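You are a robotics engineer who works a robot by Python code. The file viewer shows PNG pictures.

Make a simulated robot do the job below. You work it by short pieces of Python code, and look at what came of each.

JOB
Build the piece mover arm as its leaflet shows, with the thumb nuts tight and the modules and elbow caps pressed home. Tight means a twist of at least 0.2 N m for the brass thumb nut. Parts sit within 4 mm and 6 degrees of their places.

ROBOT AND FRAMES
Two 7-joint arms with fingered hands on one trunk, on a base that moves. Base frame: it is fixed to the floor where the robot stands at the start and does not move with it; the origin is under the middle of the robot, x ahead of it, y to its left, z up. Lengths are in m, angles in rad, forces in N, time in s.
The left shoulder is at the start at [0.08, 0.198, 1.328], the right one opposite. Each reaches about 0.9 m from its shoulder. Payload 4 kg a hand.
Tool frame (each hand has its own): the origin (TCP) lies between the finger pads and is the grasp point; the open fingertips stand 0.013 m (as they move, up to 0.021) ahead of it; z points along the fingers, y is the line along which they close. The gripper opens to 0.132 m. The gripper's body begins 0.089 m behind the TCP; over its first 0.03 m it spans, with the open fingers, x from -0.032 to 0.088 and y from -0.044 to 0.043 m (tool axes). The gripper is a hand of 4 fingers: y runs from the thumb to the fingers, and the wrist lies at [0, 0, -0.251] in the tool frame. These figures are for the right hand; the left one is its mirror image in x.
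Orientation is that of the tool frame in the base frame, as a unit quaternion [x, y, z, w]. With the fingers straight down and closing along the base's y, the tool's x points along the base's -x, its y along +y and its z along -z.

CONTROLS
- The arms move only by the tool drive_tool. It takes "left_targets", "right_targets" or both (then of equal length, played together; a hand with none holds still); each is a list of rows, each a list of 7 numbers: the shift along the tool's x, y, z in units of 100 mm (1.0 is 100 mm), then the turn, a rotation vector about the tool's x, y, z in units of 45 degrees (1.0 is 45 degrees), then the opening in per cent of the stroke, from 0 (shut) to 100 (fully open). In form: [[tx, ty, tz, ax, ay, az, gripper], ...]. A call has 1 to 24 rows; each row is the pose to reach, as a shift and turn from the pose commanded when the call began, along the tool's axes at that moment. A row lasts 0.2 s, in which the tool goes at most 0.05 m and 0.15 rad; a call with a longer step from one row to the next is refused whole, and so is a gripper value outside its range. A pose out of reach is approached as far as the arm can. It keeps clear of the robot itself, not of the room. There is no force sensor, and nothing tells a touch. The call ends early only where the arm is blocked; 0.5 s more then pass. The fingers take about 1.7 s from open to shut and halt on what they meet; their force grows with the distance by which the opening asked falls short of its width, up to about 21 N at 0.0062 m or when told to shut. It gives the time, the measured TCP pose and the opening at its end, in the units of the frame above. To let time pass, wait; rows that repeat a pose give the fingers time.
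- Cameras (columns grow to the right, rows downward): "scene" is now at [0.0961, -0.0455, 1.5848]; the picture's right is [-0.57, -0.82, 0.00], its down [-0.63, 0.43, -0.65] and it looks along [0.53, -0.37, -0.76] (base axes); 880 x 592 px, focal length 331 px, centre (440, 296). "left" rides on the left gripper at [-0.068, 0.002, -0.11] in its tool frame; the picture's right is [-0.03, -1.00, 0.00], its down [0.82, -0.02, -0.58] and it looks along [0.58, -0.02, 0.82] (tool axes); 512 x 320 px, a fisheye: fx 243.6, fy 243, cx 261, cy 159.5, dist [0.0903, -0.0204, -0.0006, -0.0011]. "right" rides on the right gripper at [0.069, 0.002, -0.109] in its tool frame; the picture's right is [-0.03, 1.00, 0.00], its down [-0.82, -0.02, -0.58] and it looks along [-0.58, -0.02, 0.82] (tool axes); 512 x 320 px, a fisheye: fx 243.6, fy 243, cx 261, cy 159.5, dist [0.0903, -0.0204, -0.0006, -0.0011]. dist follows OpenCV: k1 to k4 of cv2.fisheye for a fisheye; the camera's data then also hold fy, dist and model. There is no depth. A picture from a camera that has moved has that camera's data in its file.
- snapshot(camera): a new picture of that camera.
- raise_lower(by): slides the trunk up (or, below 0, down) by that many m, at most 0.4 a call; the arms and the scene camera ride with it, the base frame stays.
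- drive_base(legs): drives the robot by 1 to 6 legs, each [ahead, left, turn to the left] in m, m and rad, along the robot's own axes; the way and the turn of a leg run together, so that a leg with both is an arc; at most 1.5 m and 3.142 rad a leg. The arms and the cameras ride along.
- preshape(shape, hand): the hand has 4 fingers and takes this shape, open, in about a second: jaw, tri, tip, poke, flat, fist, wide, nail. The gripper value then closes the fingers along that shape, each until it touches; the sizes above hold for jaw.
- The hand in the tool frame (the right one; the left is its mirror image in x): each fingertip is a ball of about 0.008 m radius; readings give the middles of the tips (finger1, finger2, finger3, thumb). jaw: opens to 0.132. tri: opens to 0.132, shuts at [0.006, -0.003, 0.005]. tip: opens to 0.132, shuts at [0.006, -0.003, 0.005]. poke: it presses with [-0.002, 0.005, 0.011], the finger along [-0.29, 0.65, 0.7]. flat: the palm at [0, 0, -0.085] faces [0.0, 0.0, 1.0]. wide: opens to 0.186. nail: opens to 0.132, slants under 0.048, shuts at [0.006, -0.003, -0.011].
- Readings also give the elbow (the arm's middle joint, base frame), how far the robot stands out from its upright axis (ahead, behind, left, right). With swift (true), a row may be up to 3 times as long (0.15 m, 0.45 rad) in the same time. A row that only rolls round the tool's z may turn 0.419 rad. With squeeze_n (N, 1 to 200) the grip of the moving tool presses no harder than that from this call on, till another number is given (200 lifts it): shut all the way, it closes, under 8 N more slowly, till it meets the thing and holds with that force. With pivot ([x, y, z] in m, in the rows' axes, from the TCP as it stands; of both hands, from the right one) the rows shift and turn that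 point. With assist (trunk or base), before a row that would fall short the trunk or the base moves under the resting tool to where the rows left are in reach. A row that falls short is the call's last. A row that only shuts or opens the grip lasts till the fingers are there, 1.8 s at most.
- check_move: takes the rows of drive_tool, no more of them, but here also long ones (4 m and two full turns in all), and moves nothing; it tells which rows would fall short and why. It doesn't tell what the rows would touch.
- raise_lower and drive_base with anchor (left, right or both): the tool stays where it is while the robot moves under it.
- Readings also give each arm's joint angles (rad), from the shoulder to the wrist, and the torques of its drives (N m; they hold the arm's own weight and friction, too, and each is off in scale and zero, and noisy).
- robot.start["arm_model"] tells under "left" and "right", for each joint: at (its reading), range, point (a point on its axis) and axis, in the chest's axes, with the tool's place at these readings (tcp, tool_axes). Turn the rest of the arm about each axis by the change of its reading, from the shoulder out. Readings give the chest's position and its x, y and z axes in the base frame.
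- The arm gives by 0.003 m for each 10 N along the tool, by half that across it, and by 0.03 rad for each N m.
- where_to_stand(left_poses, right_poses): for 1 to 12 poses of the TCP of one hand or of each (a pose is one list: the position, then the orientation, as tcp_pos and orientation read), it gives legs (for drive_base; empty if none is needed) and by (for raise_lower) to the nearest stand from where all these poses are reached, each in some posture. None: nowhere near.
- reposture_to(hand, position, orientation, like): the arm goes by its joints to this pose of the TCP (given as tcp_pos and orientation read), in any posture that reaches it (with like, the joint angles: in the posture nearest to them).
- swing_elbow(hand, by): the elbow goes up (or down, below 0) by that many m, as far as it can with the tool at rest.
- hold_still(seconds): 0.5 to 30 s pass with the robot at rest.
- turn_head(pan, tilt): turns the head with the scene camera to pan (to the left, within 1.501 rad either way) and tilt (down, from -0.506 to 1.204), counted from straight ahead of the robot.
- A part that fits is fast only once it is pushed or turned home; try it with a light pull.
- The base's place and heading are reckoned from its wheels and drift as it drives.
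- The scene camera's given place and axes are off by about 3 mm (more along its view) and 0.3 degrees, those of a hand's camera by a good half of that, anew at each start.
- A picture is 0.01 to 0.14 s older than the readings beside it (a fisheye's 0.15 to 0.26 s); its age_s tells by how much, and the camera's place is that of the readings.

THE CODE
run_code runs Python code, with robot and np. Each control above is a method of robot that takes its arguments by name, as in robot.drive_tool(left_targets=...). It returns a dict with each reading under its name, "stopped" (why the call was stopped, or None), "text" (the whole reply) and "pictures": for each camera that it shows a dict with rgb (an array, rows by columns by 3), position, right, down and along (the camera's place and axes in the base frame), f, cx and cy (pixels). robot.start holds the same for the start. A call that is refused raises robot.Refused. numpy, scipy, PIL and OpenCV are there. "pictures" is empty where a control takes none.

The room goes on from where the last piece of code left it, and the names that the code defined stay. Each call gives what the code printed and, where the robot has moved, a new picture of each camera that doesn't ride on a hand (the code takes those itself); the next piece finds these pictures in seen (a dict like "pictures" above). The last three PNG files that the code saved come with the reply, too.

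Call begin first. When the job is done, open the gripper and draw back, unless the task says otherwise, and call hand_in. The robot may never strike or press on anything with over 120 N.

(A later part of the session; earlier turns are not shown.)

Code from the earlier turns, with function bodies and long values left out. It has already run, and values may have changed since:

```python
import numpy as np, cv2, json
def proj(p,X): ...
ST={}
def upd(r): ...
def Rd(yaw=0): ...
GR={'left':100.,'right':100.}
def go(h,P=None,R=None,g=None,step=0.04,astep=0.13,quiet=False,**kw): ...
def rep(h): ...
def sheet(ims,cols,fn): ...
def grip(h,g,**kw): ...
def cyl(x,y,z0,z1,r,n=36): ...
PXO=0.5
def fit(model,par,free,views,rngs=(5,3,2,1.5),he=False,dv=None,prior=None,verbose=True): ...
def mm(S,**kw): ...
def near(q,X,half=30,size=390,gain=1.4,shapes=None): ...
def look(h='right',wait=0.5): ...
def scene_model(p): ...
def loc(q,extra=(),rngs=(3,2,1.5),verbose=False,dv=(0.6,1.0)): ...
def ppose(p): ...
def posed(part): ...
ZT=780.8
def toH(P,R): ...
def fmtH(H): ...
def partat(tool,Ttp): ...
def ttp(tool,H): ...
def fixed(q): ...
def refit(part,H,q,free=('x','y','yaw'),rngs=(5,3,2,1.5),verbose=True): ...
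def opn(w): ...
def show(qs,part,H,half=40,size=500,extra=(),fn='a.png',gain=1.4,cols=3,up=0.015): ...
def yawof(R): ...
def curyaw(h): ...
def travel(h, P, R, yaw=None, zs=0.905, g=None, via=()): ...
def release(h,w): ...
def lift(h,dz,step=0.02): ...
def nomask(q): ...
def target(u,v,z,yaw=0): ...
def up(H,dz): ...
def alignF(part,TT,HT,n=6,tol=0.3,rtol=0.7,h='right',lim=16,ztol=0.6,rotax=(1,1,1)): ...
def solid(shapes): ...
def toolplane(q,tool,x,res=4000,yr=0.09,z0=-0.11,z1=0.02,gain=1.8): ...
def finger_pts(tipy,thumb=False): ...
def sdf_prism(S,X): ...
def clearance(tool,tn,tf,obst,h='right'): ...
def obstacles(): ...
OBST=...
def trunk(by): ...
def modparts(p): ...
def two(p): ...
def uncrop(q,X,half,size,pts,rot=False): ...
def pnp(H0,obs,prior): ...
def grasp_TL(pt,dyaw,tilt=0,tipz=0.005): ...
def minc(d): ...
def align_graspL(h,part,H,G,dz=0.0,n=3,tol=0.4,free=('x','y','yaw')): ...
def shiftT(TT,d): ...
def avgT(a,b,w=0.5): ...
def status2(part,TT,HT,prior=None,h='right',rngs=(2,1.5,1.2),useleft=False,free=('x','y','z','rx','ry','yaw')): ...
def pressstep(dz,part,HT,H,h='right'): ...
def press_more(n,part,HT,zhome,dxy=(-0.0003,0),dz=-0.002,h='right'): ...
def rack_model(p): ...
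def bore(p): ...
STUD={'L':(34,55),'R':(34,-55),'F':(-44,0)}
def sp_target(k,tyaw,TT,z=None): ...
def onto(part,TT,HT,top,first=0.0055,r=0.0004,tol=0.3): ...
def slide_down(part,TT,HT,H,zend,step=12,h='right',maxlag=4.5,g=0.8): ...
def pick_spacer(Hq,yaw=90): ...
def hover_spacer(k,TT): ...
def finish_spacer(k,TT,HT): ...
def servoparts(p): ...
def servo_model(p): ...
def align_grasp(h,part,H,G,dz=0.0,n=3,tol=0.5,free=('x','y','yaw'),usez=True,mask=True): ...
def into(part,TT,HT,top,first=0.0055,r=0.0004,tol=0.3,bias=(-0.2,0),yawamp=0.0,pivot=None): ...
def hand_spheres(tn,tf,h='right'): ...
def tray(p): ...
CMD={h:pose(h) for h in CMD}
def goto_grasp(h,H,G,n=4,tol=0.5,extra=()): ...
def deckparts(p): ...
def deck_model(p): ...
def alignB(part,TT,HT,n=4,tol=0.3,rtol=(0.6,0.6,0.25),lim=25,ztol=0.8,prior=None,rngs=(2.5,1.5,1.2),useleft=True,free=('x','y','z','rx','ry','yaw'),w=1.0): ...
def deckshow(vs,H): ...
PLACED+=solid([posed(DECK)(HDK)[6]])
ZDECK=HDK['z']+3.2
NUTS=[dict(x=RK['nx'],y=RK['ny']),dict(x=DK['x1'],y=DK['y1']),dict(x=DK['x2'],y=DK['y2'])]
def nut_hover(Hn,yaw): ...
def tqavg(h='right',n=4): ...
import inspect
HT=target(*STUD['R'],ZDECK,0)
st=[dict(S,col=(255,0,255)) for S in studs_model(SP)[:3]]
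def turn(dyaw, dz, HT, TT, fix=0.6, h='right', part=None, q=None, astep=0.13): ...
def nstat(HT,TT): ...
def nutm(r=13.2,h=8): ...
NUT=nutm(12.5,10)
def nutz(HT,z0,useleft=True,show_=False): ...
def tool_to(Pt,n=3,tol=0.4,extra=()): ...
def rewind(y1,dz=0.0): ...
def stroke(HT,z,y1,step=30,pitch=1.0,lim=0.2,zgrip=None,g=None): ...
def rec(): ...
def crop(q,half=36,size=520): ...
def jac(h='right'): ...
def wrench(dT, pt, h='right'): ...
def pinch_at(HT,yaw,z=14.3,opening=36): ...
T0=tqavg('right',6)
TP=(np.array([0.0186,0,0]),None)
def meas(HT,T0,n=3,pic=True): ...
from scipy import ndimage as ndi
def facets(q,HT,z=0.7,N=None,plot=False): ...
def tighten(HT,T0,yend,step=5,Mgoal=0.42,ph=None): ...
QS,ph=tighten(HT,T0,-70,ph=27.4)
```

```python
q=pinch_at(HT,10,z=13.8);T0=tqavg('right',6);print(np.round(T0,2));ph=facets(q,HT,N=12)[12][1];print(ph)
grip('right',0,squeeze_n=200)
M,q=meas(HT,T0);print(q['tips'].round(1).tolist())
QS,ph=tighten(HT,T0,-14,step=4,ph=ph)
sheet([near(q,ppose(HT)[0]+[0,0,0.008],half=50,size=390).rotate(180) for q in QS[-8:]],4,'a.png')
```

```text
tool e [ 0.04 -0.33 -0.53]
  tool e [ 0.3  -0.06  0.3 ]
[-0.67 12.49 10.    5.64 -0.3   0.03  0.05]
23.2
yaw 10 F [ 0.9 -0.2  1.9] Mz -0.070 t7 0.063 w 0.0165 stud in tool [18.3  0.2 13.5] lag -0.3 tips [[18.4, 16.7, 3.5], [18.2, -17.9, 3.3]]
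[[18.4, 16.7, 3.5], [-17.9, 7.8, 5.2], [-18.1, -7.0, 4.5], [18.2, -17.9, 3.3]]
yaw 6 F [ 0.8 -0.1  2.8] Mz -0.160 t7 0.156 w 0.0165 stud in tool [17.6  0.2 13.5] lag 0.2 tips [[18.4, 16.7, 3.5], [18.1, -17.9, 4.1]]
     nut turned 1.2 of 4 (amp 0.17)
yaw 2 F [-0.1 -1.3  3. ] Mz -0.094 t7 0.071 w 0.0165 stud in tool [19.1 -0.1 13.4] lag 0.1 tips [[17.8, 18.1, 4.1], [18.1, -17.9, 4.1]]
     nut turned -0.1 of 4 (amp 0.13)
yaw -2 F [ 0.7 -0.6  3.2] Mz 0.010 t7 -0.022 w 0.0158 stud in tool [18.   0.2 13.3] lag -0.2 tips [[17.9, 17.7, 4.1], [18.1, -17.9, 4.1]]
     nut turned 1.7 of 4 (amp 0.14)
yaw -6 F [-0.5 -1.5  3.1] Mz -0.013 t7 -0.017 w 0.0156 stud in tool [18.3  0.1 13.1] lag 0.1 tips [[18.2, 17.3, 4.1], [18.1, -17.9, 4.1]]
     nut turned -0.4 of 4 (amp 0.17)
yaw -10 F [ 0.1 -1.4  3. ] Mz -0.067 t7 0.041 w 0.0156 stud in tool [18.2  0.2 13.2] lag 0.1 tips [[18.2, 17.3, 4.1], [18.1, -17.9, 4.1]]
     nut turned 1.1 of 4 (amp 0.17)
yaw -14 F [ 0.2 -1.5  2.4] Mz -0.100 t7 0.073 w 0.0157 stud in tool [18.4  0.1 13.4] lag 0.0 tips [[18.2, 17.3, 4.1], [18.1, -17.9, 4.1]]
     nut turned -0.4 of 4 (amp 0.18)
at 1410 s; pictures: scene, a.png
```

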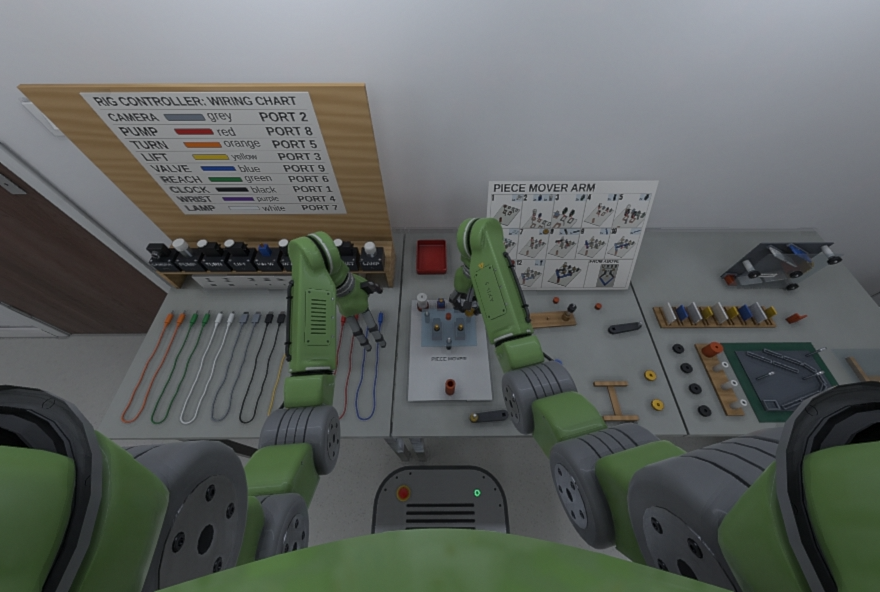

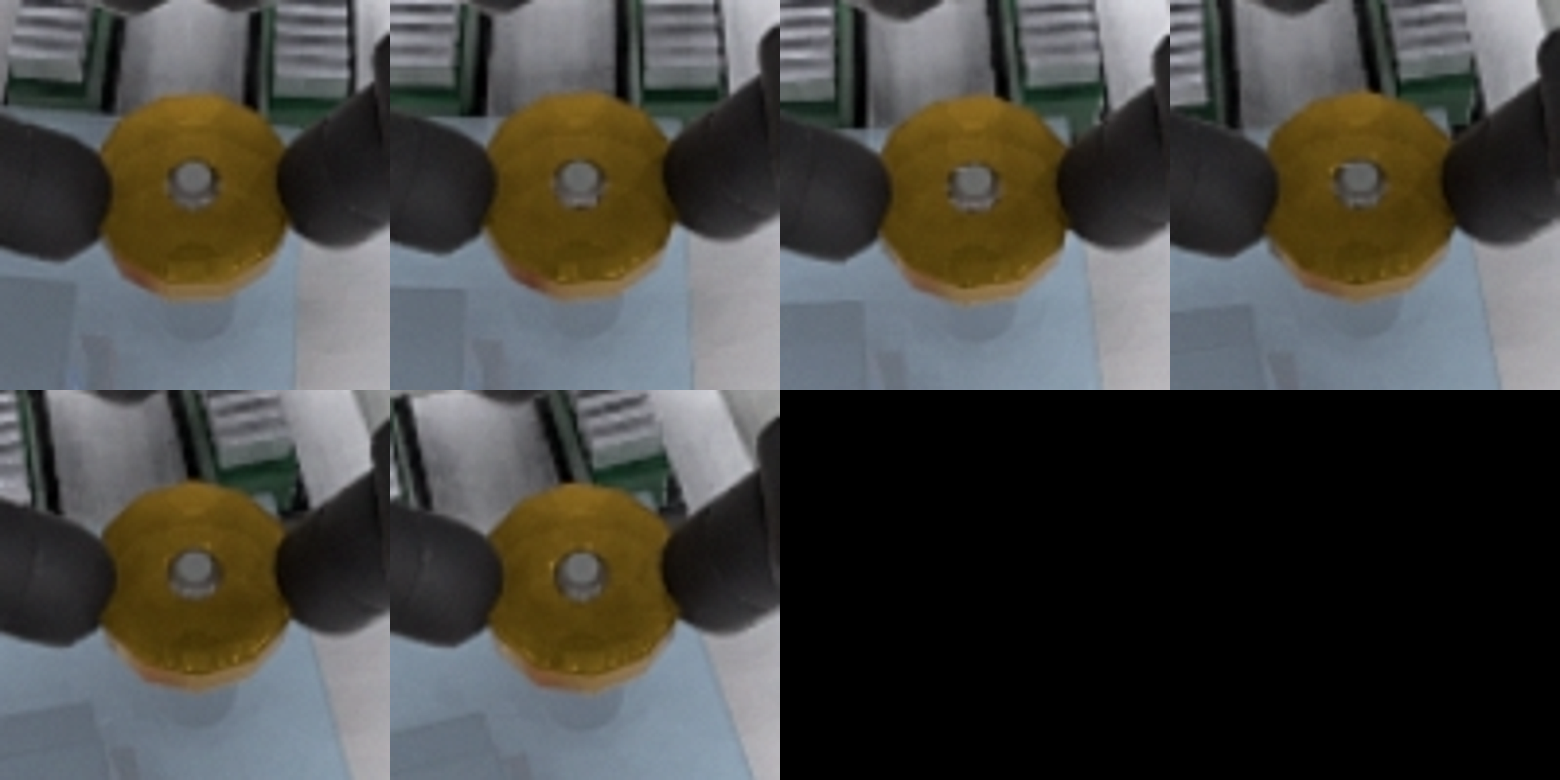

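```python
release('right',36);go('right',CMD['right'][0]+[0,0,0.075],step=0.015,quiet=True)
r=upd(robot.preshape(shape='jaw',hand='right'));GR['right']=100
q=pinch_at(HT,12,z=19.8);T0=tqavg('right',6);print(np.round(T0,2));ph=facets(q,HT,N=12)[12][1];print(ph)
grip('right',0,squeeze_n=200);QS=[]
M,q=meas(HT,T0);QS.append(q)
for k in range(4):
    go('right',CMD['right'][0]+[-0.0002,0,-0.002],step=0.002,quiet=True);M,q=meas(HT,T0);QS.append(q)
    if q['tool'][0][2]*1000<ZDECK+15: break
ql=look('left',0)
sheet([near(q,ppose(HT)[0]+[0,0,0.008],half=50,size=500).rotate(180) for q in QS]+[near(ql,ppose(HT)[0]+[0,0,0.012],half=35,size=500).rotate(180)],3,'a.png')
```

```text
tool e [ 0.33 -0.01 -0.24]
  tool e [1.33 0.   0.72]
[-0.94 13.45 10.92  6.38 -0.12  0.21  0.04]
21.0
yaw 12 F [ 1.3 -2.3 -4.8] Mz -0.072 t7 0.025 w 0.0109 stud in tool [18.8 -1.1 20.4] lag -0.3 tips [[17.9, 13.4, 4.3], [18.8, -13.4, 2.9]]
yaw 12 F [ 2.2 -2.2 -8.1] Mz -0.076 t7 0.028 w 0.0110 stud in tool [18.9 -1.2 20.5] lag -0.3 tips [[17.9, 13.4, 4.3], [18.8, -13.4, 2.9]]
yaw 12 F [ 0.5 -2.4 -9.4] Mz -0.076 t7 0.032 w 0.0110 stud in tool [18.8 -1.1 20.4] lag -0.3 tips [[17.9, 13.4, 4.3], [18.8, -13.4, 2.9]]
yaw 12 F [  4.2  -0.7 -14.6] Mz -0.093 t7 0.065 w 0.0113 stud in tool [19.2 -1.2 20.2] lag -0.2 tips [[17.9, 13.4, 4.3], [18.8, -13.4, 2.9]]
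yaw 12 F [  3.1  -0.7 -17.9] Mz -0.102 t7 0.078 w 0.0113 stud in tool [19.1 -1.1 20.2] lag -0.2 tips [[17.9, 13.4, 4.3], [18.8, -13.4, 2.9]]
at 1440 s; pictures: scene, a.png
```

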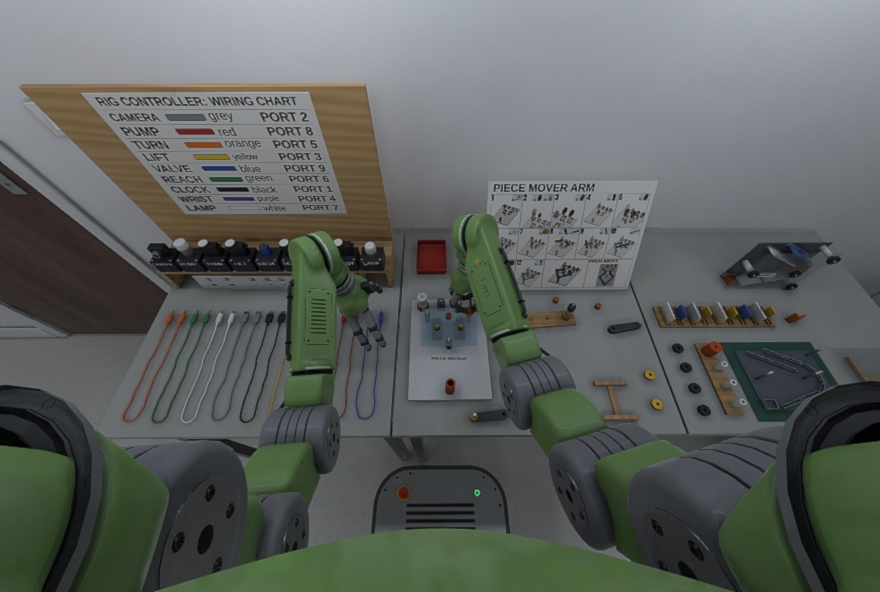

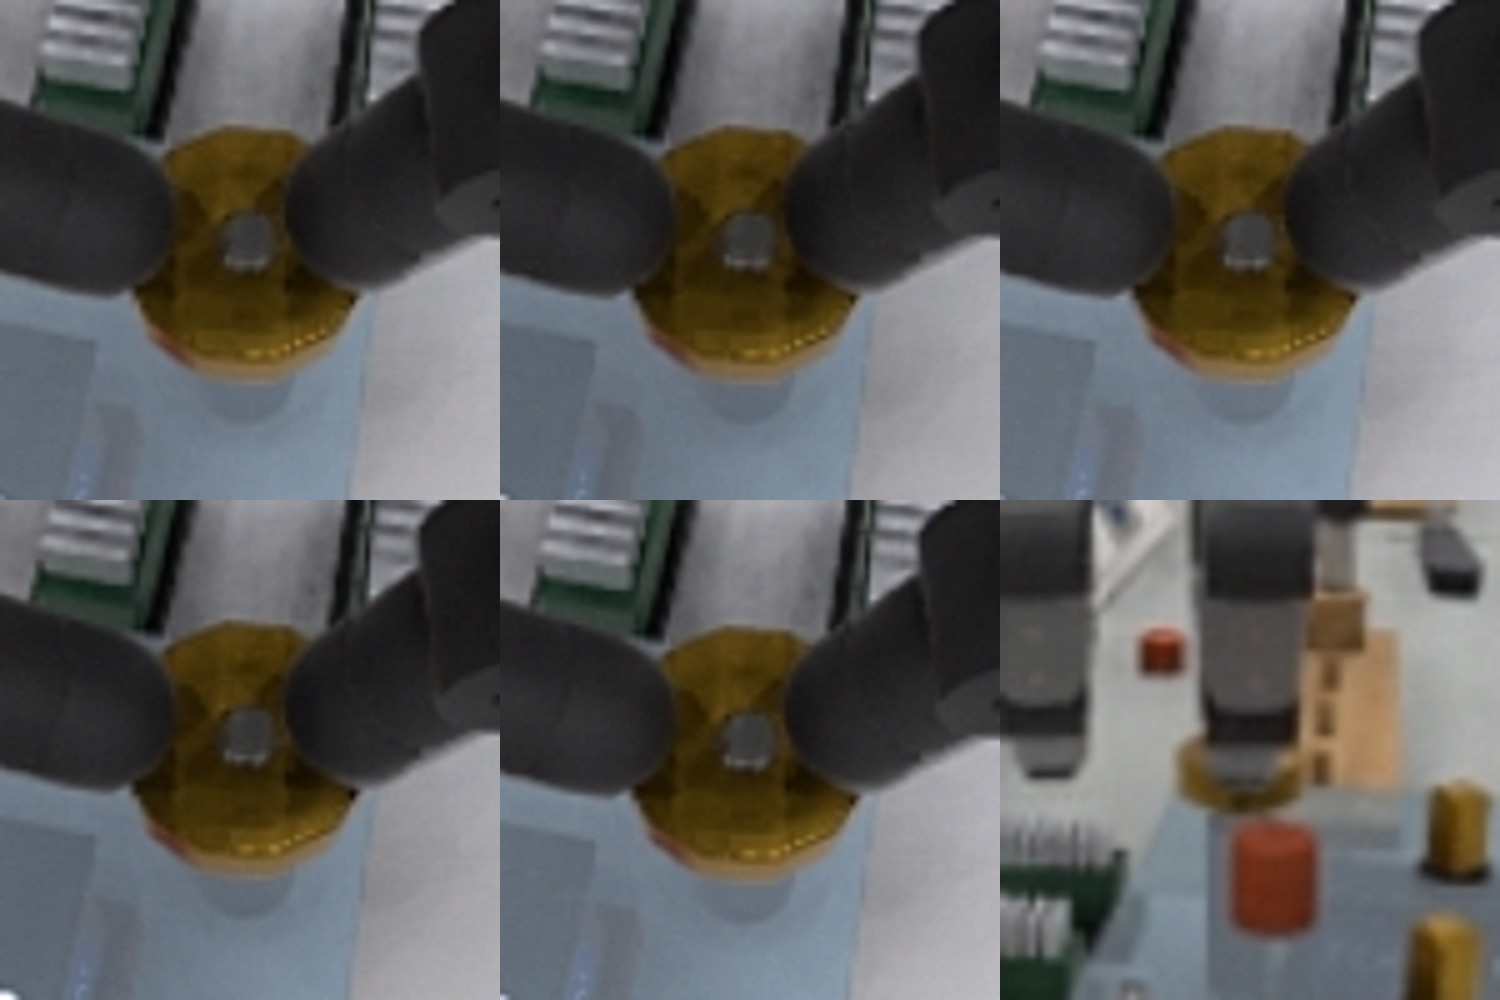

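```python
def facets(q,HT,z=0.7,N=12,span=62):
    c=np.array([HT['x'],HT['y'],ZDECK+z+10])*1e-3;a=q['rgb'].astype(float)
    cam=q['position'];az=np.degrees(np.arctan2(*(c-cam)[[1,0]]));rs=[];ths=[]
    for side,zz in ((0,0),(180,-0.008)):
        th=np.radians(az+side+np.arange(-span,span+1,2.0));rr=np.arange(10,15.01,0.1)
        X=c+np.stack([np.cos(th)[:,None]*rr,np.sin(th)[:,None]*rr,0*th[:,None]*rr],-1)*1e-3+[0,0,zz]
        uv=proj(q,X.reshape(-1,3))-PXO
        G=ndi.map_coordinates(a[...,0]-a[...,2],[uv[:,1],uv[:,0]],order=3).reshape(len(th),-1)
        lo=G[:,-8:].mean(1,keepdims=True);hi=G[:,:8].mean(1,keepdims=True);r=10+np.clip((G-lo)/(hi-lo+1e-6),0,1).sum(1)*0.1
        ok=(hi-lo)[:,0]>0.45*np.percentile(hi-lo,70);th=th[ok];r=r[ok]
        A=np.c_[np.ones_like(th),np.cos(th),np.sin(th),np.cos(N*th),np.sin(N*th)];x=np.linalg.lstsq(A,r,rcond=None)[0];rs.append(x[3:])
    x=np.mean(rs,0)
    return {N:(round(float(np.hypot(*x)),3),round(float(np.degrees(np.arctan2(x[1],x[0]))/N%(360/N)),1)),'each':[round(float(np.degrees(np.arctan2(x[1],x[0]))/N%(360/N)),1) for x in rs]}
_f=facets
facets=lambda q,HT,N=12:_f(q,HT,N=N,span=36)
print([facets(q,HT) for q in QS])
ph=facets(QS[-1],HT)[12][1]
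QS,ph=tighten(HT,T0,-8,step=4,ph=ph,Mgoal=0.36)
sheet([near(q,ppose(HT)[0]+[0,0,0.008],half=50,size=390).rotate(180) for q in QS[-8:]],4,'a.png')
```

```text
[{12: (0.111, 20.5), 'each': [20.1, 21.2]}, {12: (0.117, 21.3), 'each': [21.4, 21.2]}, {12: (0.113, 21.0), 'each': [21.2, 20.7]}, {12: (0.128, 20.2), 'each': [21.0, 19.5]}, {12: (0.12, 20.7), 'each': [21.6, 19.7]}]
yaw 8 F [  6.9   1.  -19.2] Mz -0.238 t7 0.239 w 0.0113 stud in tool [18.6 -1.  20.8] lag 0.2 tips [[17.9, 13.4, 4.3], [17.5, -13.9, 2.3]]
     nut turned 2.2 of 4 (amp 0.11)
yaw 4 F [  6.7  -0.  -18.7] Mz -0.243 t7 0.234 w 0.0113 stud in tool [18.6 -1.2 20.2] lag 0.4 tips [[17.9, 13.4, 4.3], [17.5, -13.9, 2.3]]
     nut turned 3.1 of 4 (amp 0.12)
yaw -0 F [  4.4  -0.5 -18. ] Mz -0.283 t7 0.274 w 0.0113 stud in tool [18.4 -1.1 20.1] lag 0.2 tips [[17.9, 13.4, 4.3], [17.5, -13.9, 2.3]]
     nut turned 3.4 of 4 (amp 0.11)
yaw -4 F [  6.5  -0.5 -18.2] Mz -0.269 t7 0.267 w 0.0113 stud in tool [18.6 -1.3 20.2] lag 0.3 tips [[17.9, 13.4, 4.3], [17.5, -13.9, 2.3]]
     nut turned 2.4 of 4 (amp 0.11)
yaw -8 F [  6.8   0.4 -18.5] Mz -0.288 t7 0.312 w 0.0114 stud in tool [18.3 -1.1 20.7] lag 0.5 tips [[17.9, 13.4, 4.3], [17.7, -13.0, 3.1]]
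     nut turned 3.7 of 4 (amp 0.11)
at 1453 s; pictures: scene, a.png
```

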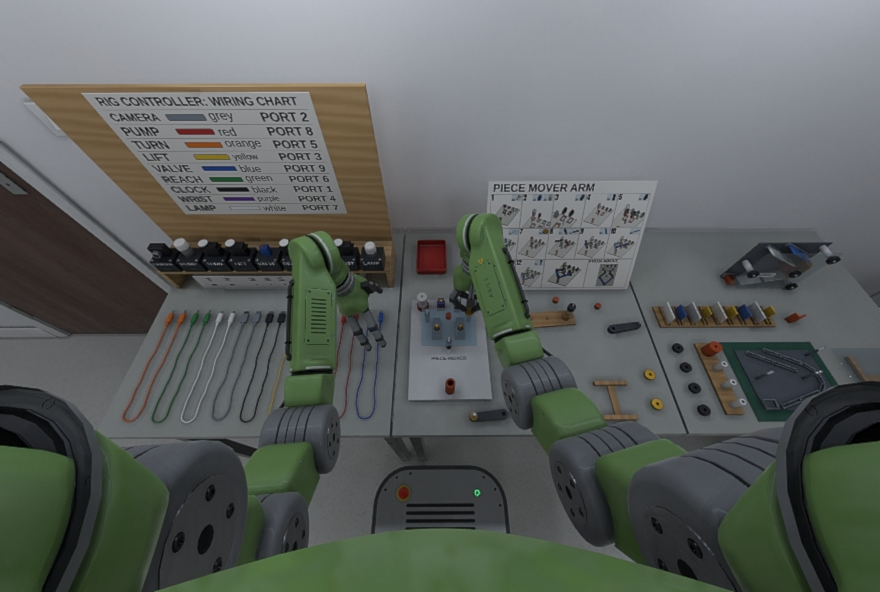

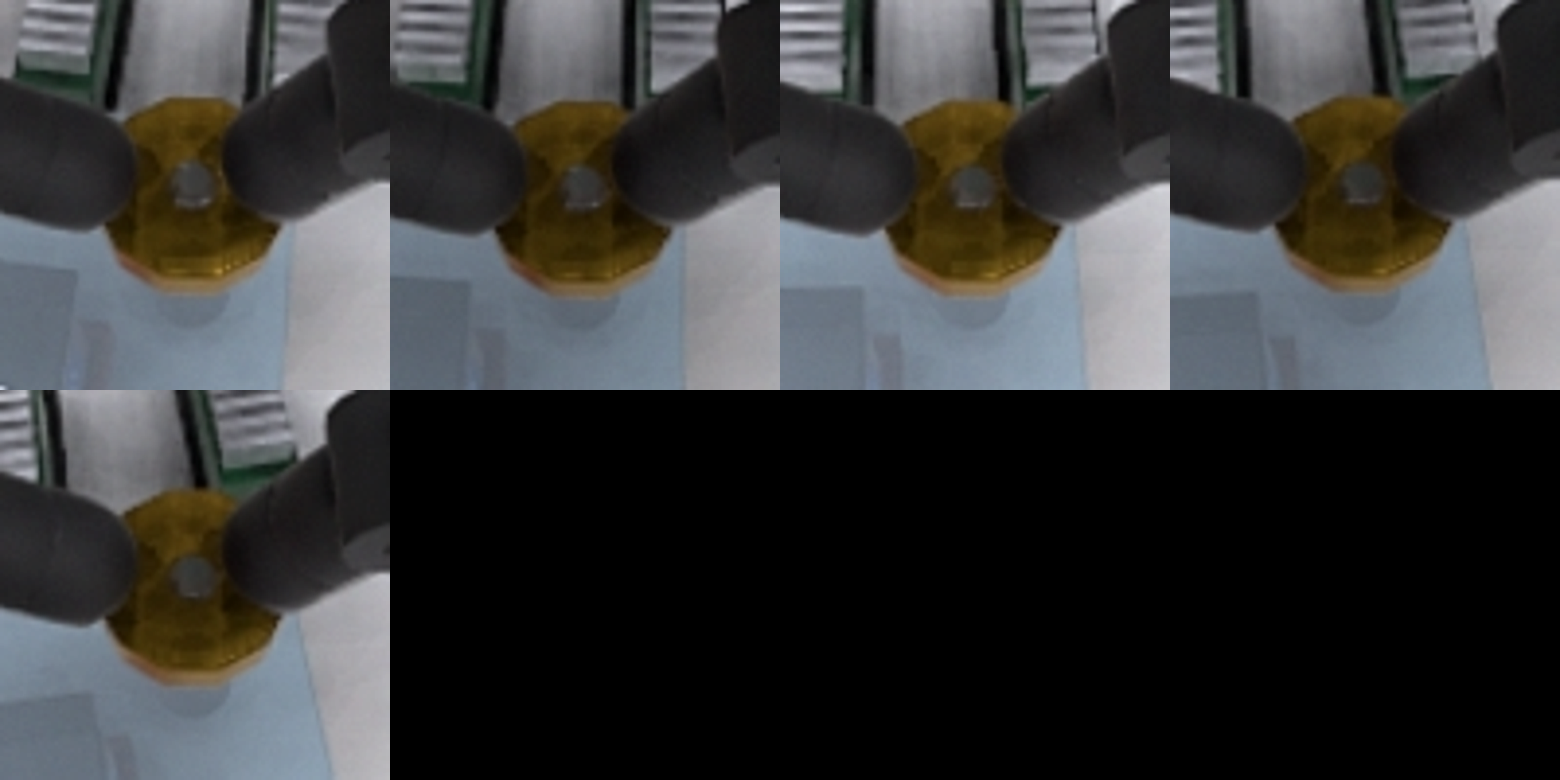

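```python
go('right',CMD['right'][0]+[-0.0012,0,-0.003],step=0.002,quiet=True);M,q=meas(HT,T0)
QS,ph=tighten(HT,T0,-36,step=4,ph=ph,Mgoal=0.37)
sheet([near(q,ppose(HT)[0]+[0,0,0.008],half=50,size=390).rotate(180) for q in QS[-8:]],4,'a.png')
```

```text
yaw -8 F [  3.7   0.2 -23.6] Mz -0.264 t7 0.275 w 0.0113 stud in tool [18.5 -1.2 20. ] lag 0.5 tips [[17.9, 13.4, 4.3], [17.7, -13.0, 3.1]]
yaw -12 F [  4.1   0.3 -23.7] Mz -0.302 t7 0.322 w 0.0116 stud in tool [18.3 -1.3 20.6] lag 0.3 tips [[17.9, 13.4, 4.3], [17.7, -13.0, 3.1]]
     nut turned 6.0 of 4 (amp 0.10)
yaw -16 F [  3.9   0.4 -23.1] Mz -0.310 t7 0.334 w 0.0116 stud in tool [18.3 -1.4 20.5] lag 0.3 tips [[17.9, 13.4, 4.3], [17.7, -13.0, 3.1]]
     nut turned 2.5 of 4 (amp 0.12)
yaw -20 F [  4.    1.1 -23.6] Mz -0.335 t7 0.377 w 0.0120 stud in tool [18.1 -1.6 19.9] lag 0.6 tips [[17.9, 13.4, 4.3], [17.7, -13.0, 3.1]]
     nut turned 1.4 of 4 (amp 0.14)
yaw -24 F [  1.6  -0.2 -22.9] Mz -0.369 t7 0.377 w 0.0118 stud in tool [17.9 -1.2 20.5] lag 0.5 tips [[17.9, 13.4, 4.3], [17.7, -13.0, 3.1]]
     nut turned 4.0 of 4 (amp 0.16)
yaw -28 F [  1.5   0.5 -23.5] Mz -0.360 t7 0.379 w 0.0119 stud in tool [17.6 -1.3 20.1] lag 0.5 tips [[17.9, 13.4, 4.3], [17.7, -13.0, 3.1]]
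     nut turned 3.3 of 4 (amp 0.12)
yaw -32 F [  2.2  -0.1 -23.8] Mz -0.362 t7 0.379 w 0.0117 stud in tool [17.8 -1.3 20.3] lag 0.4 tips [[17.9, 13.4, 4.3], [17.7, -13.0, 3.1]]
     nut turned 2.2 of 4 (amp 0.11)
yaw -36 F [  1.9  -0.3 -23.7] Mz -0.405 t7 0.417 w 0.0117 stud in tool [17.9 -1.3 20.2] lag 0.7 tips [[17.9, 13.4, 4.3], [17.7, -13.0, 3.1]]
     nut turned 4.7 of 4 (amp 0.13)
at 1474 s; pictures: scene, a.png
```

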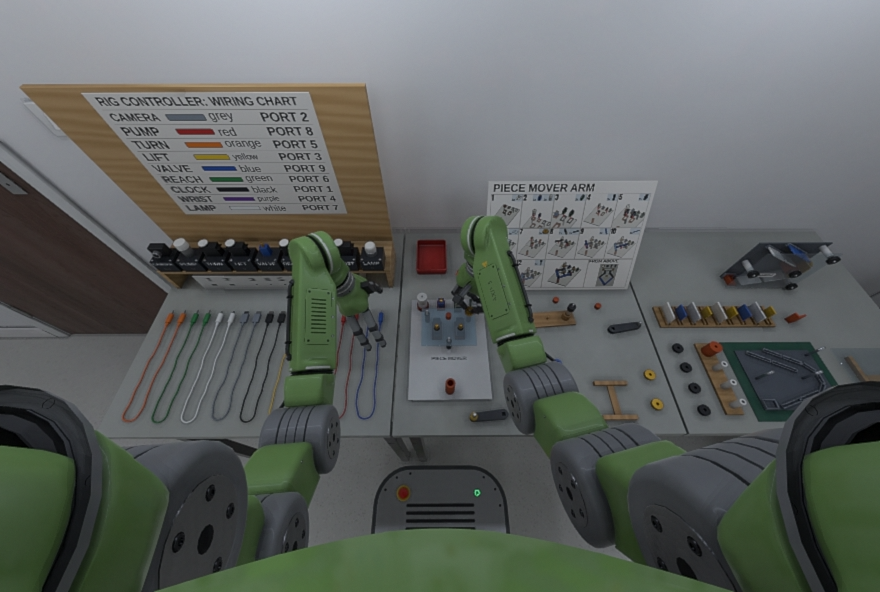

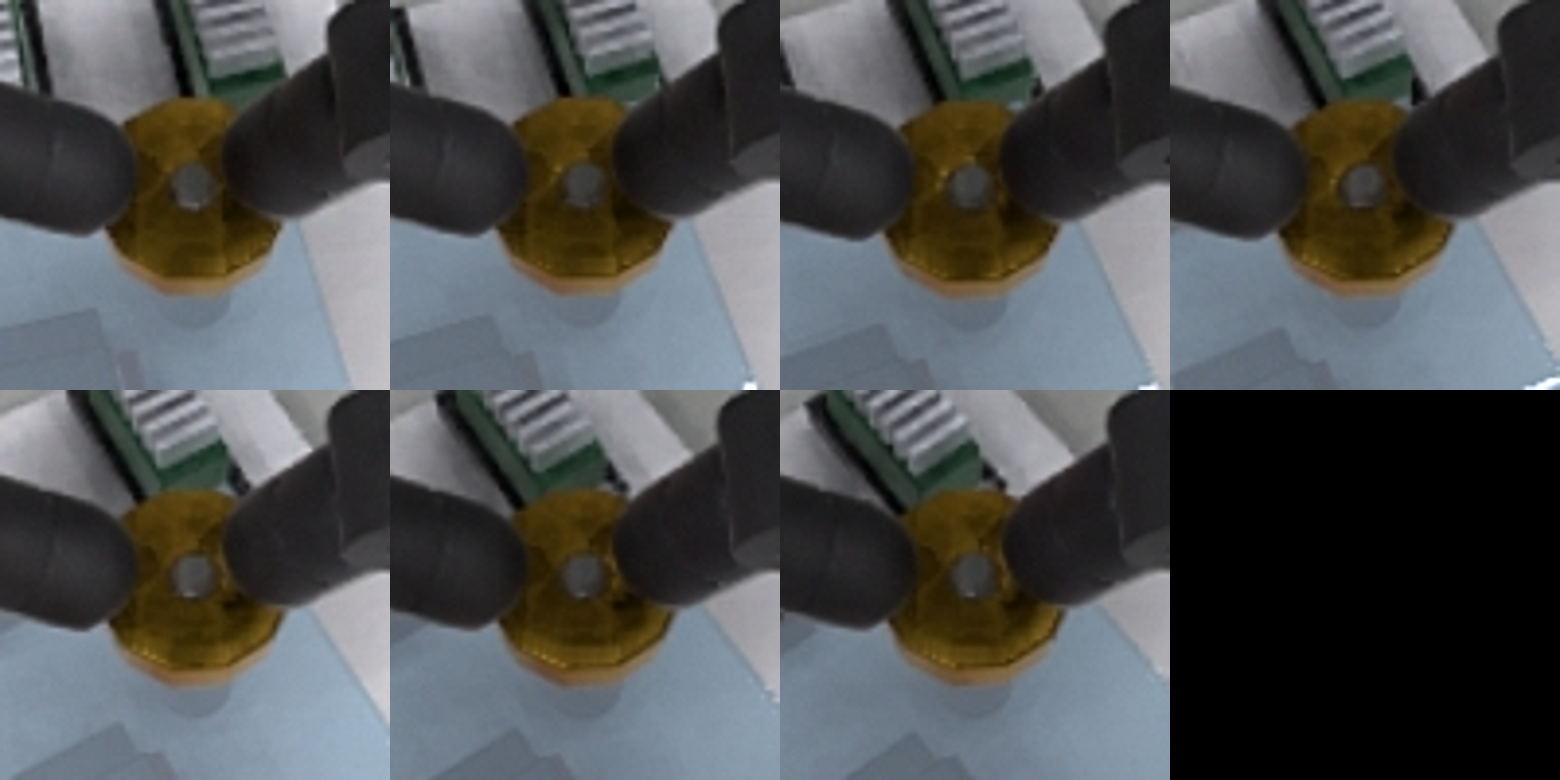

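```python
def unpinch(dz=0.0105):
    turn(0.5,0,HT,TP);go('right',CMD['right'][0]+[0.0018,0,dz],step=0.003,quiet=True)
    release('right',36);go('right',CMD['right'][0]+[0,0,0.004],step=0.004,quiet=True)
print(ph);unpinch()
T1=tqavg('right',6);print(np.round(T1-T0,2));q=loc(look(),posed(NUT)(up(HT,0.6)));print(_f(q,HT),q['d'],q['n'],q['mad'])
z,qa=nutz(HT,0.6,show_=True)
ql=loc(look('left',0),posed(NUT)(up(HT,0.6)));print(ql['d'])
HNR=up(HT,0.5)
OBST['nutR']=mm(cyl(HT['x'],HT['y'],ZDECK,ZDECK+10.7,12.6));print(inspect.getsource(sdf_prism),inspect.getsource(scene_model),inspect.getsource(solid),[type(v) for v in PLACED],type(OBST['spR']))
```

```text
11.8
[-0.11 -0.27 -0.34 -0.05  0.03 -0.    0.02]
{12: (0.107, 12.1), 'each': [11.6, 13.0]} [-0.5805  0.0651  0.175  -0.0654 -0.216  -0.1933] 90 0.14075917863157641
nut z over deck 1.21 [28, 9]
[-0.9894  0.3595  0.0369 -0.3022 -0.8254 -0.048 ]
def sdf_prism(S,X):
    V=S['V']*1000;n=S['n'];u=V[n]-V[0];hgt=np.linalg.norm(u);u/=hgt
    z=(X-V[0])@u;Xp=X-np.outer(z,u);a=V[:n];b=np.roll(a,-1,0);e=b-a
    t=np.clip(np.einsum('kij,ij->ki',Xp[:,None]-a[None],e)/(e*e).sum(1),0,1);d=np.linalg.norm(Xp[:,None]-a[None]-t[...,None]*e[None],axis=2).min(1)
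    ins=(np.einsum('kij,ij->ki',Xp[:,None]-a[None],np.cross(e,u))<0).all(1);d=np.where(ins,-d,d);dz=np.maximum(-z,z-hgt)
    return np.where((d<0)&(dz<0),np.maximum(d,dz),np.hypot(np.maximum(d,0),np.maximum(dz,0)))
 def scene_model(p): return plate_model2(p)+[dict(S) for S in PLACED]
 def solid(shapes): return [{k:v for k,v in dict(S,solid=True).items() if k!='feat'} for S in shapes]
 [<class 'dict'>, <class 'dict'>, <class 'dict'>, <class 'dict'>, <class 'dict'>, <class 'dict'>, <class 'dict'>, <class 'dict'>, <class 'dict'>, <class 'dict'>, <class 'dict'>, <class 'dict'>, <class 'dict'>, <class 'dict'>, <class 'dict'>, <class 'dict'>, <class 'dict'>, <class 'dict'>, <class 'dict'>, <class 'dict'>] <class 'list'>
at 1481 s; pictures: scene, a.png
```

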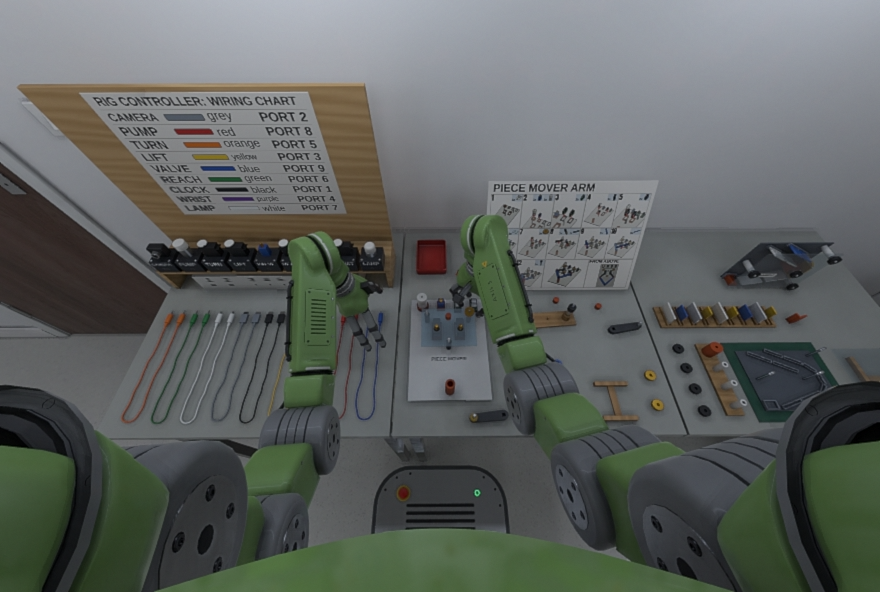

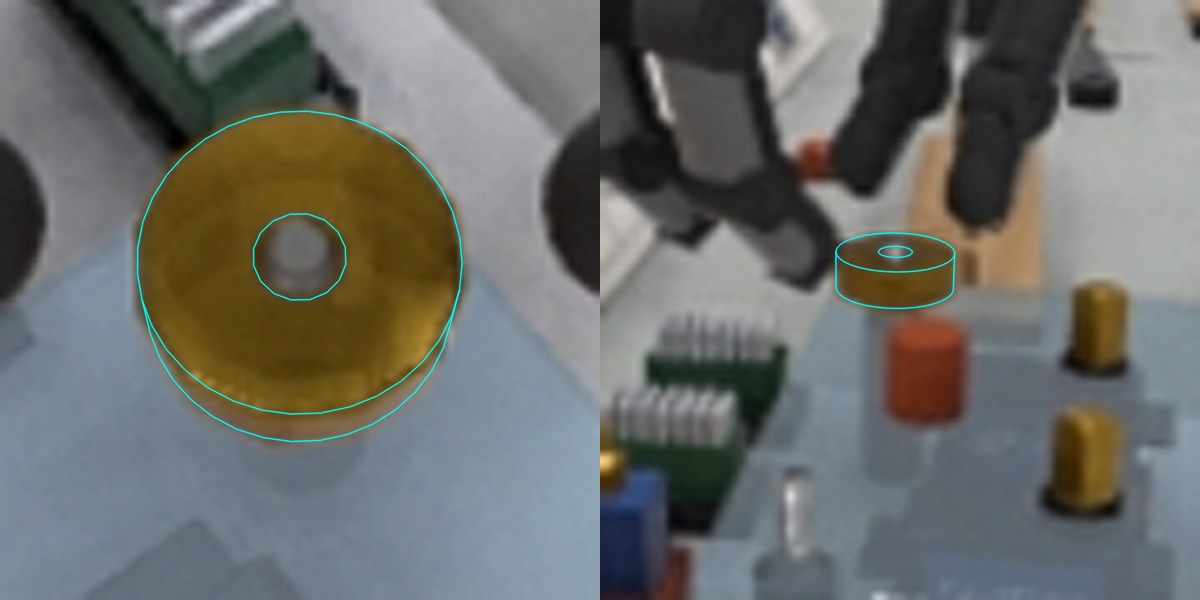

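```python
PLACED+=solid(posed(NUT)(up(HT,0.8)))[:1]
for s in 'LF':
    Hh=target(*STUD[s],ZDECK,0);ob={k:v for k,v in obstacles().items() if k not in('deck','stud'+s,'sp'+s)}
    for zz in (14,18):
        out=[]
        for yw in range(-105,230,15):
            R=Rd(yw);P=np.array([Hh['x'],Hh['y'],ZDECK+zz])*1e-3
            c1=list(clearance((P,R),4,4,ob).items())[0];c2=list(clearance((P,R),15,15,ob).items())[0]
            out.append('%d:%s%.0f/%.0f'%(yw,c2[0][:3],c1[1],c2[1]))
        print(s,zz,' '.join(out))
    out=[]
    for yw in range(-105,230,15):
        R=Rd(yw);P=np.array([Hh['x'],Hh['y'],ZDECK+20])*1e-3-R@[0.0186,0,0]
        c1=list(clearance((P,R),14,4,ob).items())[0];c2=list(clearance((P,R),21,21,ob).items())[0]
        out.append('%d:%s%.0f/%.0f'%(yw,c2[0][:3],c1[1],c2[1]))
    print(s,'rim',' '.join(out))
lift('right',0.045)
Hn=dict(x=NUTS[1][0] if not isinstance(NUTS[1],dict) else NUTS[1]['x'],y=NUTS[1][1] if not isinstance(NUTS[1],dict) else NUTS[1]['y'],z=ZT,rx=0,ry=0,yaw=0);print(Hn)
q,Hn,G=nut_hover(Hn,0)
show([q],NUT,Hn,half=70,size=700,up=0.005)
```

```text
L 14 -105:pum4/-2 -90:pum6/1 -75:pum11/6 -60:pum7/2 -45:pum4/-1 -30:pum3/-2 -15:pum3/0 0:pum5/4 15:ser6/6 30:pum5/6 45:pum4/1 60:pum3/-2 75:pum4/-2 90:pum6/1 105:pum11/6 120:pum14/6 135:pum10/2 150:pum7/-0 165:pum6/1 180:pum5/4 195:ser6/6 210:pum5/6 225:pum4/1
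L 18 -105:pum7/2 -90:pum10/4 -75:ser14/9 -60:pum11/5 -45:pum8/2 -30:pum6/1 -15:pum6/2 0:pum6/5 15:pum7/10 30:pum6/6 45:pum6/2 60:pum6/1 75:pum7/2 90:pum10/4 105:ser14/9 120:pum16/8 135:pum12/4 150:pum9/2 165:pum7/2 180:pum6/5 195:pum7/10 210:pum6/6 225:pum6/2
L rim -105:ser7/-1 -90:pum9/5 -75:pum7/3 -60:pum8/4 -45:pum10/4 -30:pum6/-2 -15:pum0/-2 0:pum-2/-2 15:pum-2/2 30:pum-2/-2 45:pum-1/-2 60:pum4/-2 75:pum10/2 90:pum11/6 105:pum10/5 120:pum11/6 135:pum13/9 150:ser13/6 165:ser7/-2 180:ser4/-4 195:ser1/2 210:ser2/12 225:ser1/2
F 14 -105:ser6/0 -90:ser6/1 -75:ser6/0 -60:ser10/4 -45:ser11/8 -30:ser8/2 -15:ser5/0 0:ser6/3 15:ser5/0 30:ser8/1 45:ser12/8 60:ser11/10 75:ser8/6 90:ser6/1 105:ser6/0 120:ser10/4 135:ser11/12 150:ser11/8 165:ser10/6 180:ser6/3 195:ser5/0 210:ser8/1 225:ser12/8
F 18 -105:ser8/3 -90:ser8/4 -75:ser8/3 -60:ser12/6 -45:ser14/10 -30:ser10/5 -15:ser8/3 0:ser8/4 15:ser8/3 30:ser10/4 45:ser14/10 60:ser13/12 75:ser10/7 90:ser8/4 105:ser8/3 120:ser12/6 135:ser14/14 150:ser14/10 165:ser11/8 180:ser9/5 195:ser8/3 210:ser10/4 225:ser14/10
F rim -105:ser12/9 -90:ser7/-0 -75:ser1/-8 -60:ser-3/-4 -45:ser-3/5 -30:ser-3/2 -15:ser-1/-8 0:ser4/-5 15:ser-1/-8 30:ser-3/2 45:ser-3/8 60:ser-3/-3 75:ser1/-8 90:ser7/-1 105:ser15/9 120:ser15/10 135:ser15/10 150:ser16/12 165:ser19/16 180:ser22/22 195:ser16/14 210:ser11/8 225:ser8/5
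{'x': np.float64(368.25029381507505), 'y': np.float64(-522.0372086903138), 'z': 780.8, 'rx': 0, 'ry': 0, 'yaw': 0}
[ 0.3683 -0.522   0.7942] {'table': 0.4, 'armP': 91.9, 'rack': 159.1, 'toolpin': 170.3}
n [41] mad 0.28 x=368.78(0.17) y=-522.50(0.13)
  align [ 369.09 -521.78    0.  ] n 32 e [-1.14  1.   -0.86] rot [-0.    0.08  0.26]
  align [ 369.5  -521.58    0.  ] n 31 e [-1.39  0.95  0.68] rot [-0.04  0.13  0.27]
  align [ 369.52 -521.87    0.  ] n 31 e [-0.28  0.32 -0.54] rot [-0.02  0.06  0.24]
at 1494 s; pictures: scene, a.png
```

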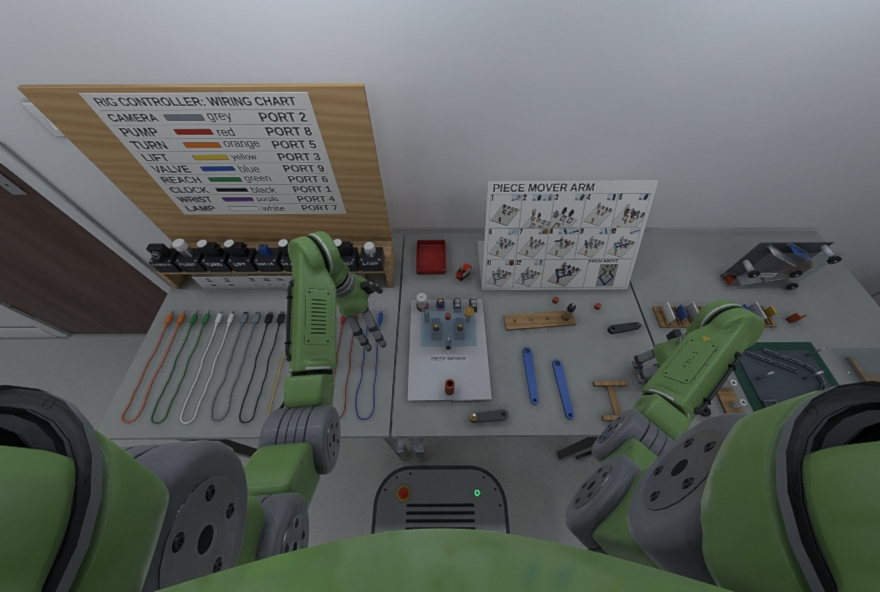

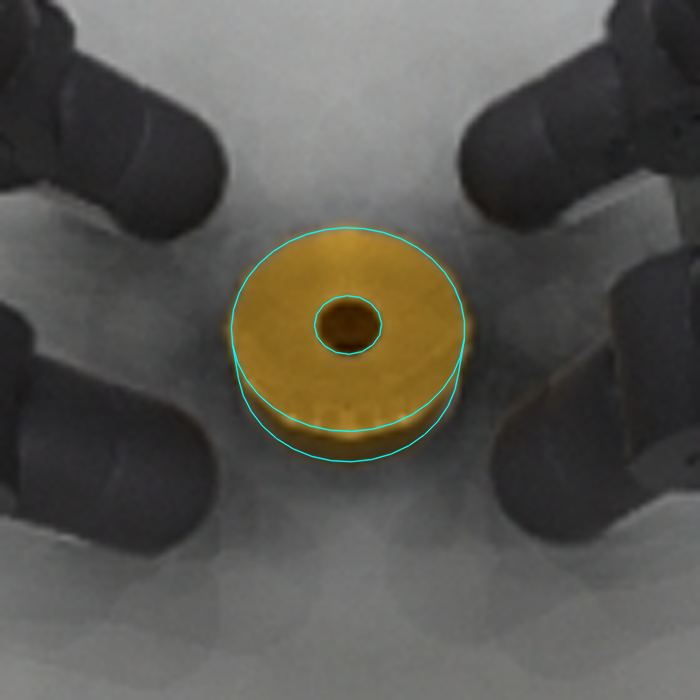

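```python
def nut_pick(q,Hn):
    dz=794.4-q['tool'][0][2]*1000
    go('right',CMD['right'][0]+[-0.0004,0,dz*1e-3],step=0.002,quiet=True)
    q0=fixed(look());Hn=refit(NUT,Hn,nomask(q0),free=('x','y'),rngs=(3,2,1.5));print(q0['tool'][0],ttp(q0['tool'],Hn)[0])
    grip('right',opn(1.3),squeeze_n=200)
    q1=fixed(look());H1=refit(NUT,Hn,nomask(q1),free=('x','y'),rngs=(3,2,1.5));TT=ttp(q1['tool'],H1);print(TT[0],q1['tips'].round(1).tolist())
    lift('right',0.012,step=0.004)
    q2=fixed(look());H2=partat(q2['tool'],TT);H2=refit(NUT,H2,nomask(q2),free=('x','y'),rngs=(2,1.5));TT=ttp(q2['tool'],H2);print(TT[0])
    sheet([near(q,ppose(H)[0]+[0,0,0.005],half=45,size=500,shapes=posed(NUT)(H)).rotate(180) for q,H in [(q0,Hn),(q1,H1),(q2,H2)]],3,'a.png')
    return TT
TT=nut_pick(q,Hn)
```

```text
n [44] mad 0.41 x=369.07(0.15) y=-522.19(0.12)
[ 0.3696 -0.5215  0.7943] [ 0.0005 -0.0007  0.0135]
n [26] mad 0.48 x=369.76(0.22) y=-521.00(0.15)
[-0.0003  0.0004  0.0134] [[18.0, 4.3, 3.9], [-17.8, 1.7, 3.1], [-18.3, -4.8, 4.3], [19.1, -1.7, 4.4]]
n [27] mad 0.45 x=370.25(0.23) y=-520.99(0.14)
[-0.0003  0.0003  0.0134]
at 1499 s; pictures: scene, a.png
```

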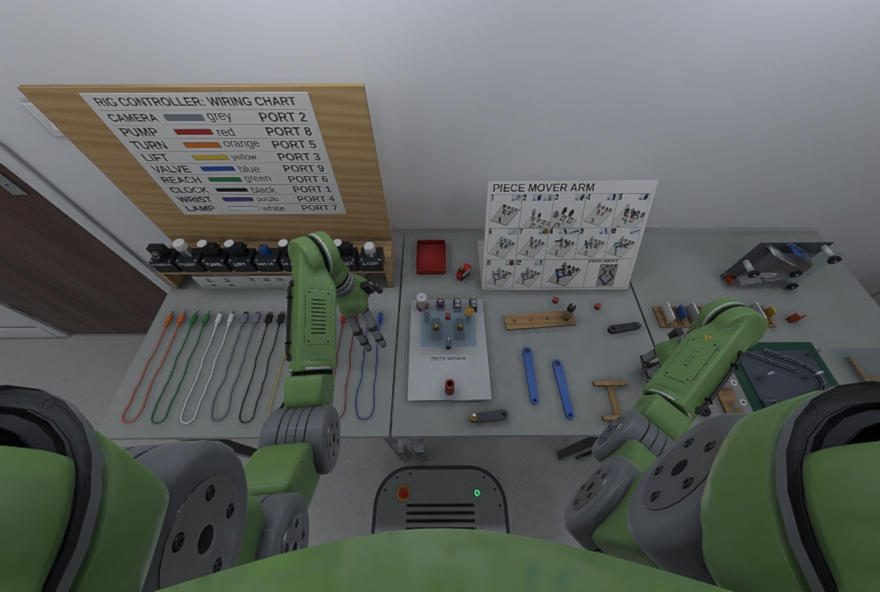

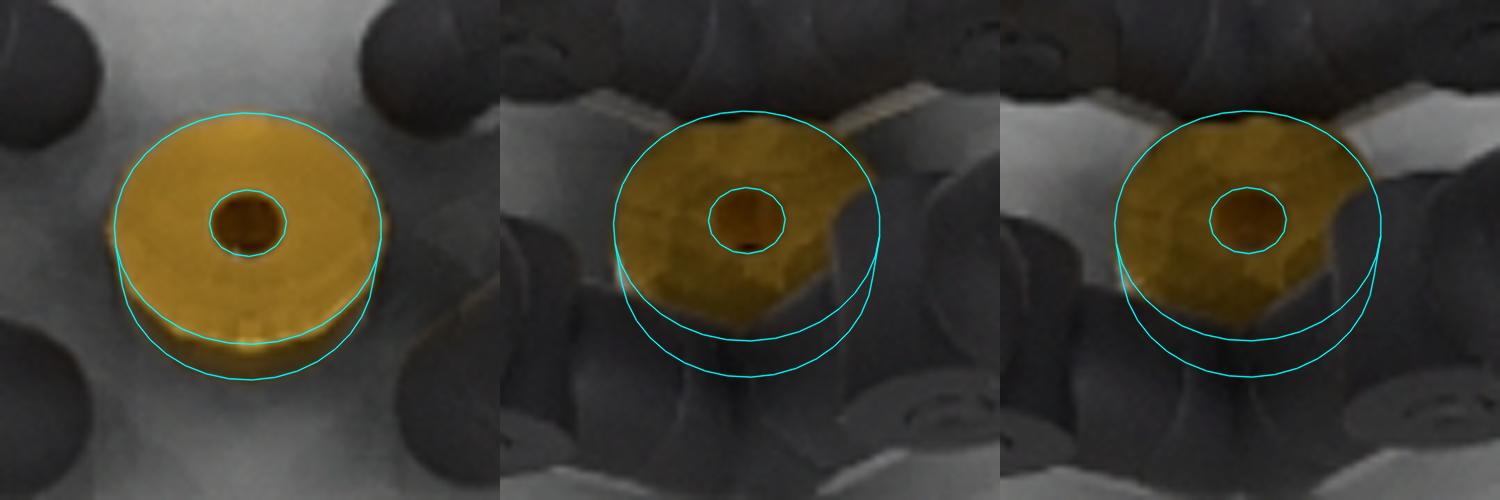

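```python
HT=target(*STUD['F'],ZDECK,0);HT['yaw']=220-360
lift('right',0.085,step=0.02)
travel('right',np.array([HT['x']-1.8,HT['y'],875])*1e-3,Rd(220),yaw=220,zs=0.895,via=[(0.44,-0.25)]);rep('right')
top=842-ZDECK
q,H=alignF(NUT,TT,up(HT,top+6),n=1,lim=25,rotax=(1,1,0))
H=fit(posed(NUT),H,['x','y'],[nomask(q)],rngs=(2,1.5,1.2));print(TT[0],ttp(q['tool'],H)[0])
q,H=alignF(NUT,TT,up(HT,top+2),tol=0.3,rotax=(1,1,0),n=4,ztol=1.0)
ql=loc(look('left',0),posed(NUT)(H));print(fmtH(H))
show([q,ql],NUT,H,half=40,size=700,up=0.0,extra=[st[2]])
```

```text
right P [ 0.446  -0.0258  0.8755] err mm [2.7 0.9 0.5] rot deg [-0.16  0.04 -0.06] w 0.0 q [-0.445, -0.33, 1.264, 0.829, 2.363, 2.197, -2.601]
  e [  0.19  -0.28 -14.36] rot [ 0.02 -0.   -0.  ] n 81 mad 0.18
  e [1.3  1.5  0.32] rot [ 0.05  0.06 -0.  ] n 62 mad 0.16
n [22] mad 0.44 x=443.84(0.21) y=-27.47(0.20)
[-0.0003  0.0003  0.0134] [ 0.0001 -0.0002  0.0134]
  e [ 1.27  1.39 -3.8 ] rot [ 0.05  0.06 -0.  ] n 54 mad 0.16
  e [-2.34 -0.78 -0.31] rot [ 0.01  0.05 -0.  ] n 50 mad 0.12
  e [ 0.28 -0.2   0.28] rot [ 0.02  0.08 -0.  ] n 49 mad 0.10
x=444.83 y=-26.49 z=843.72 rx=-0.02 ry=-0.08 yaw=-139.72
at 1519 s; pictures: scene, a.png
```

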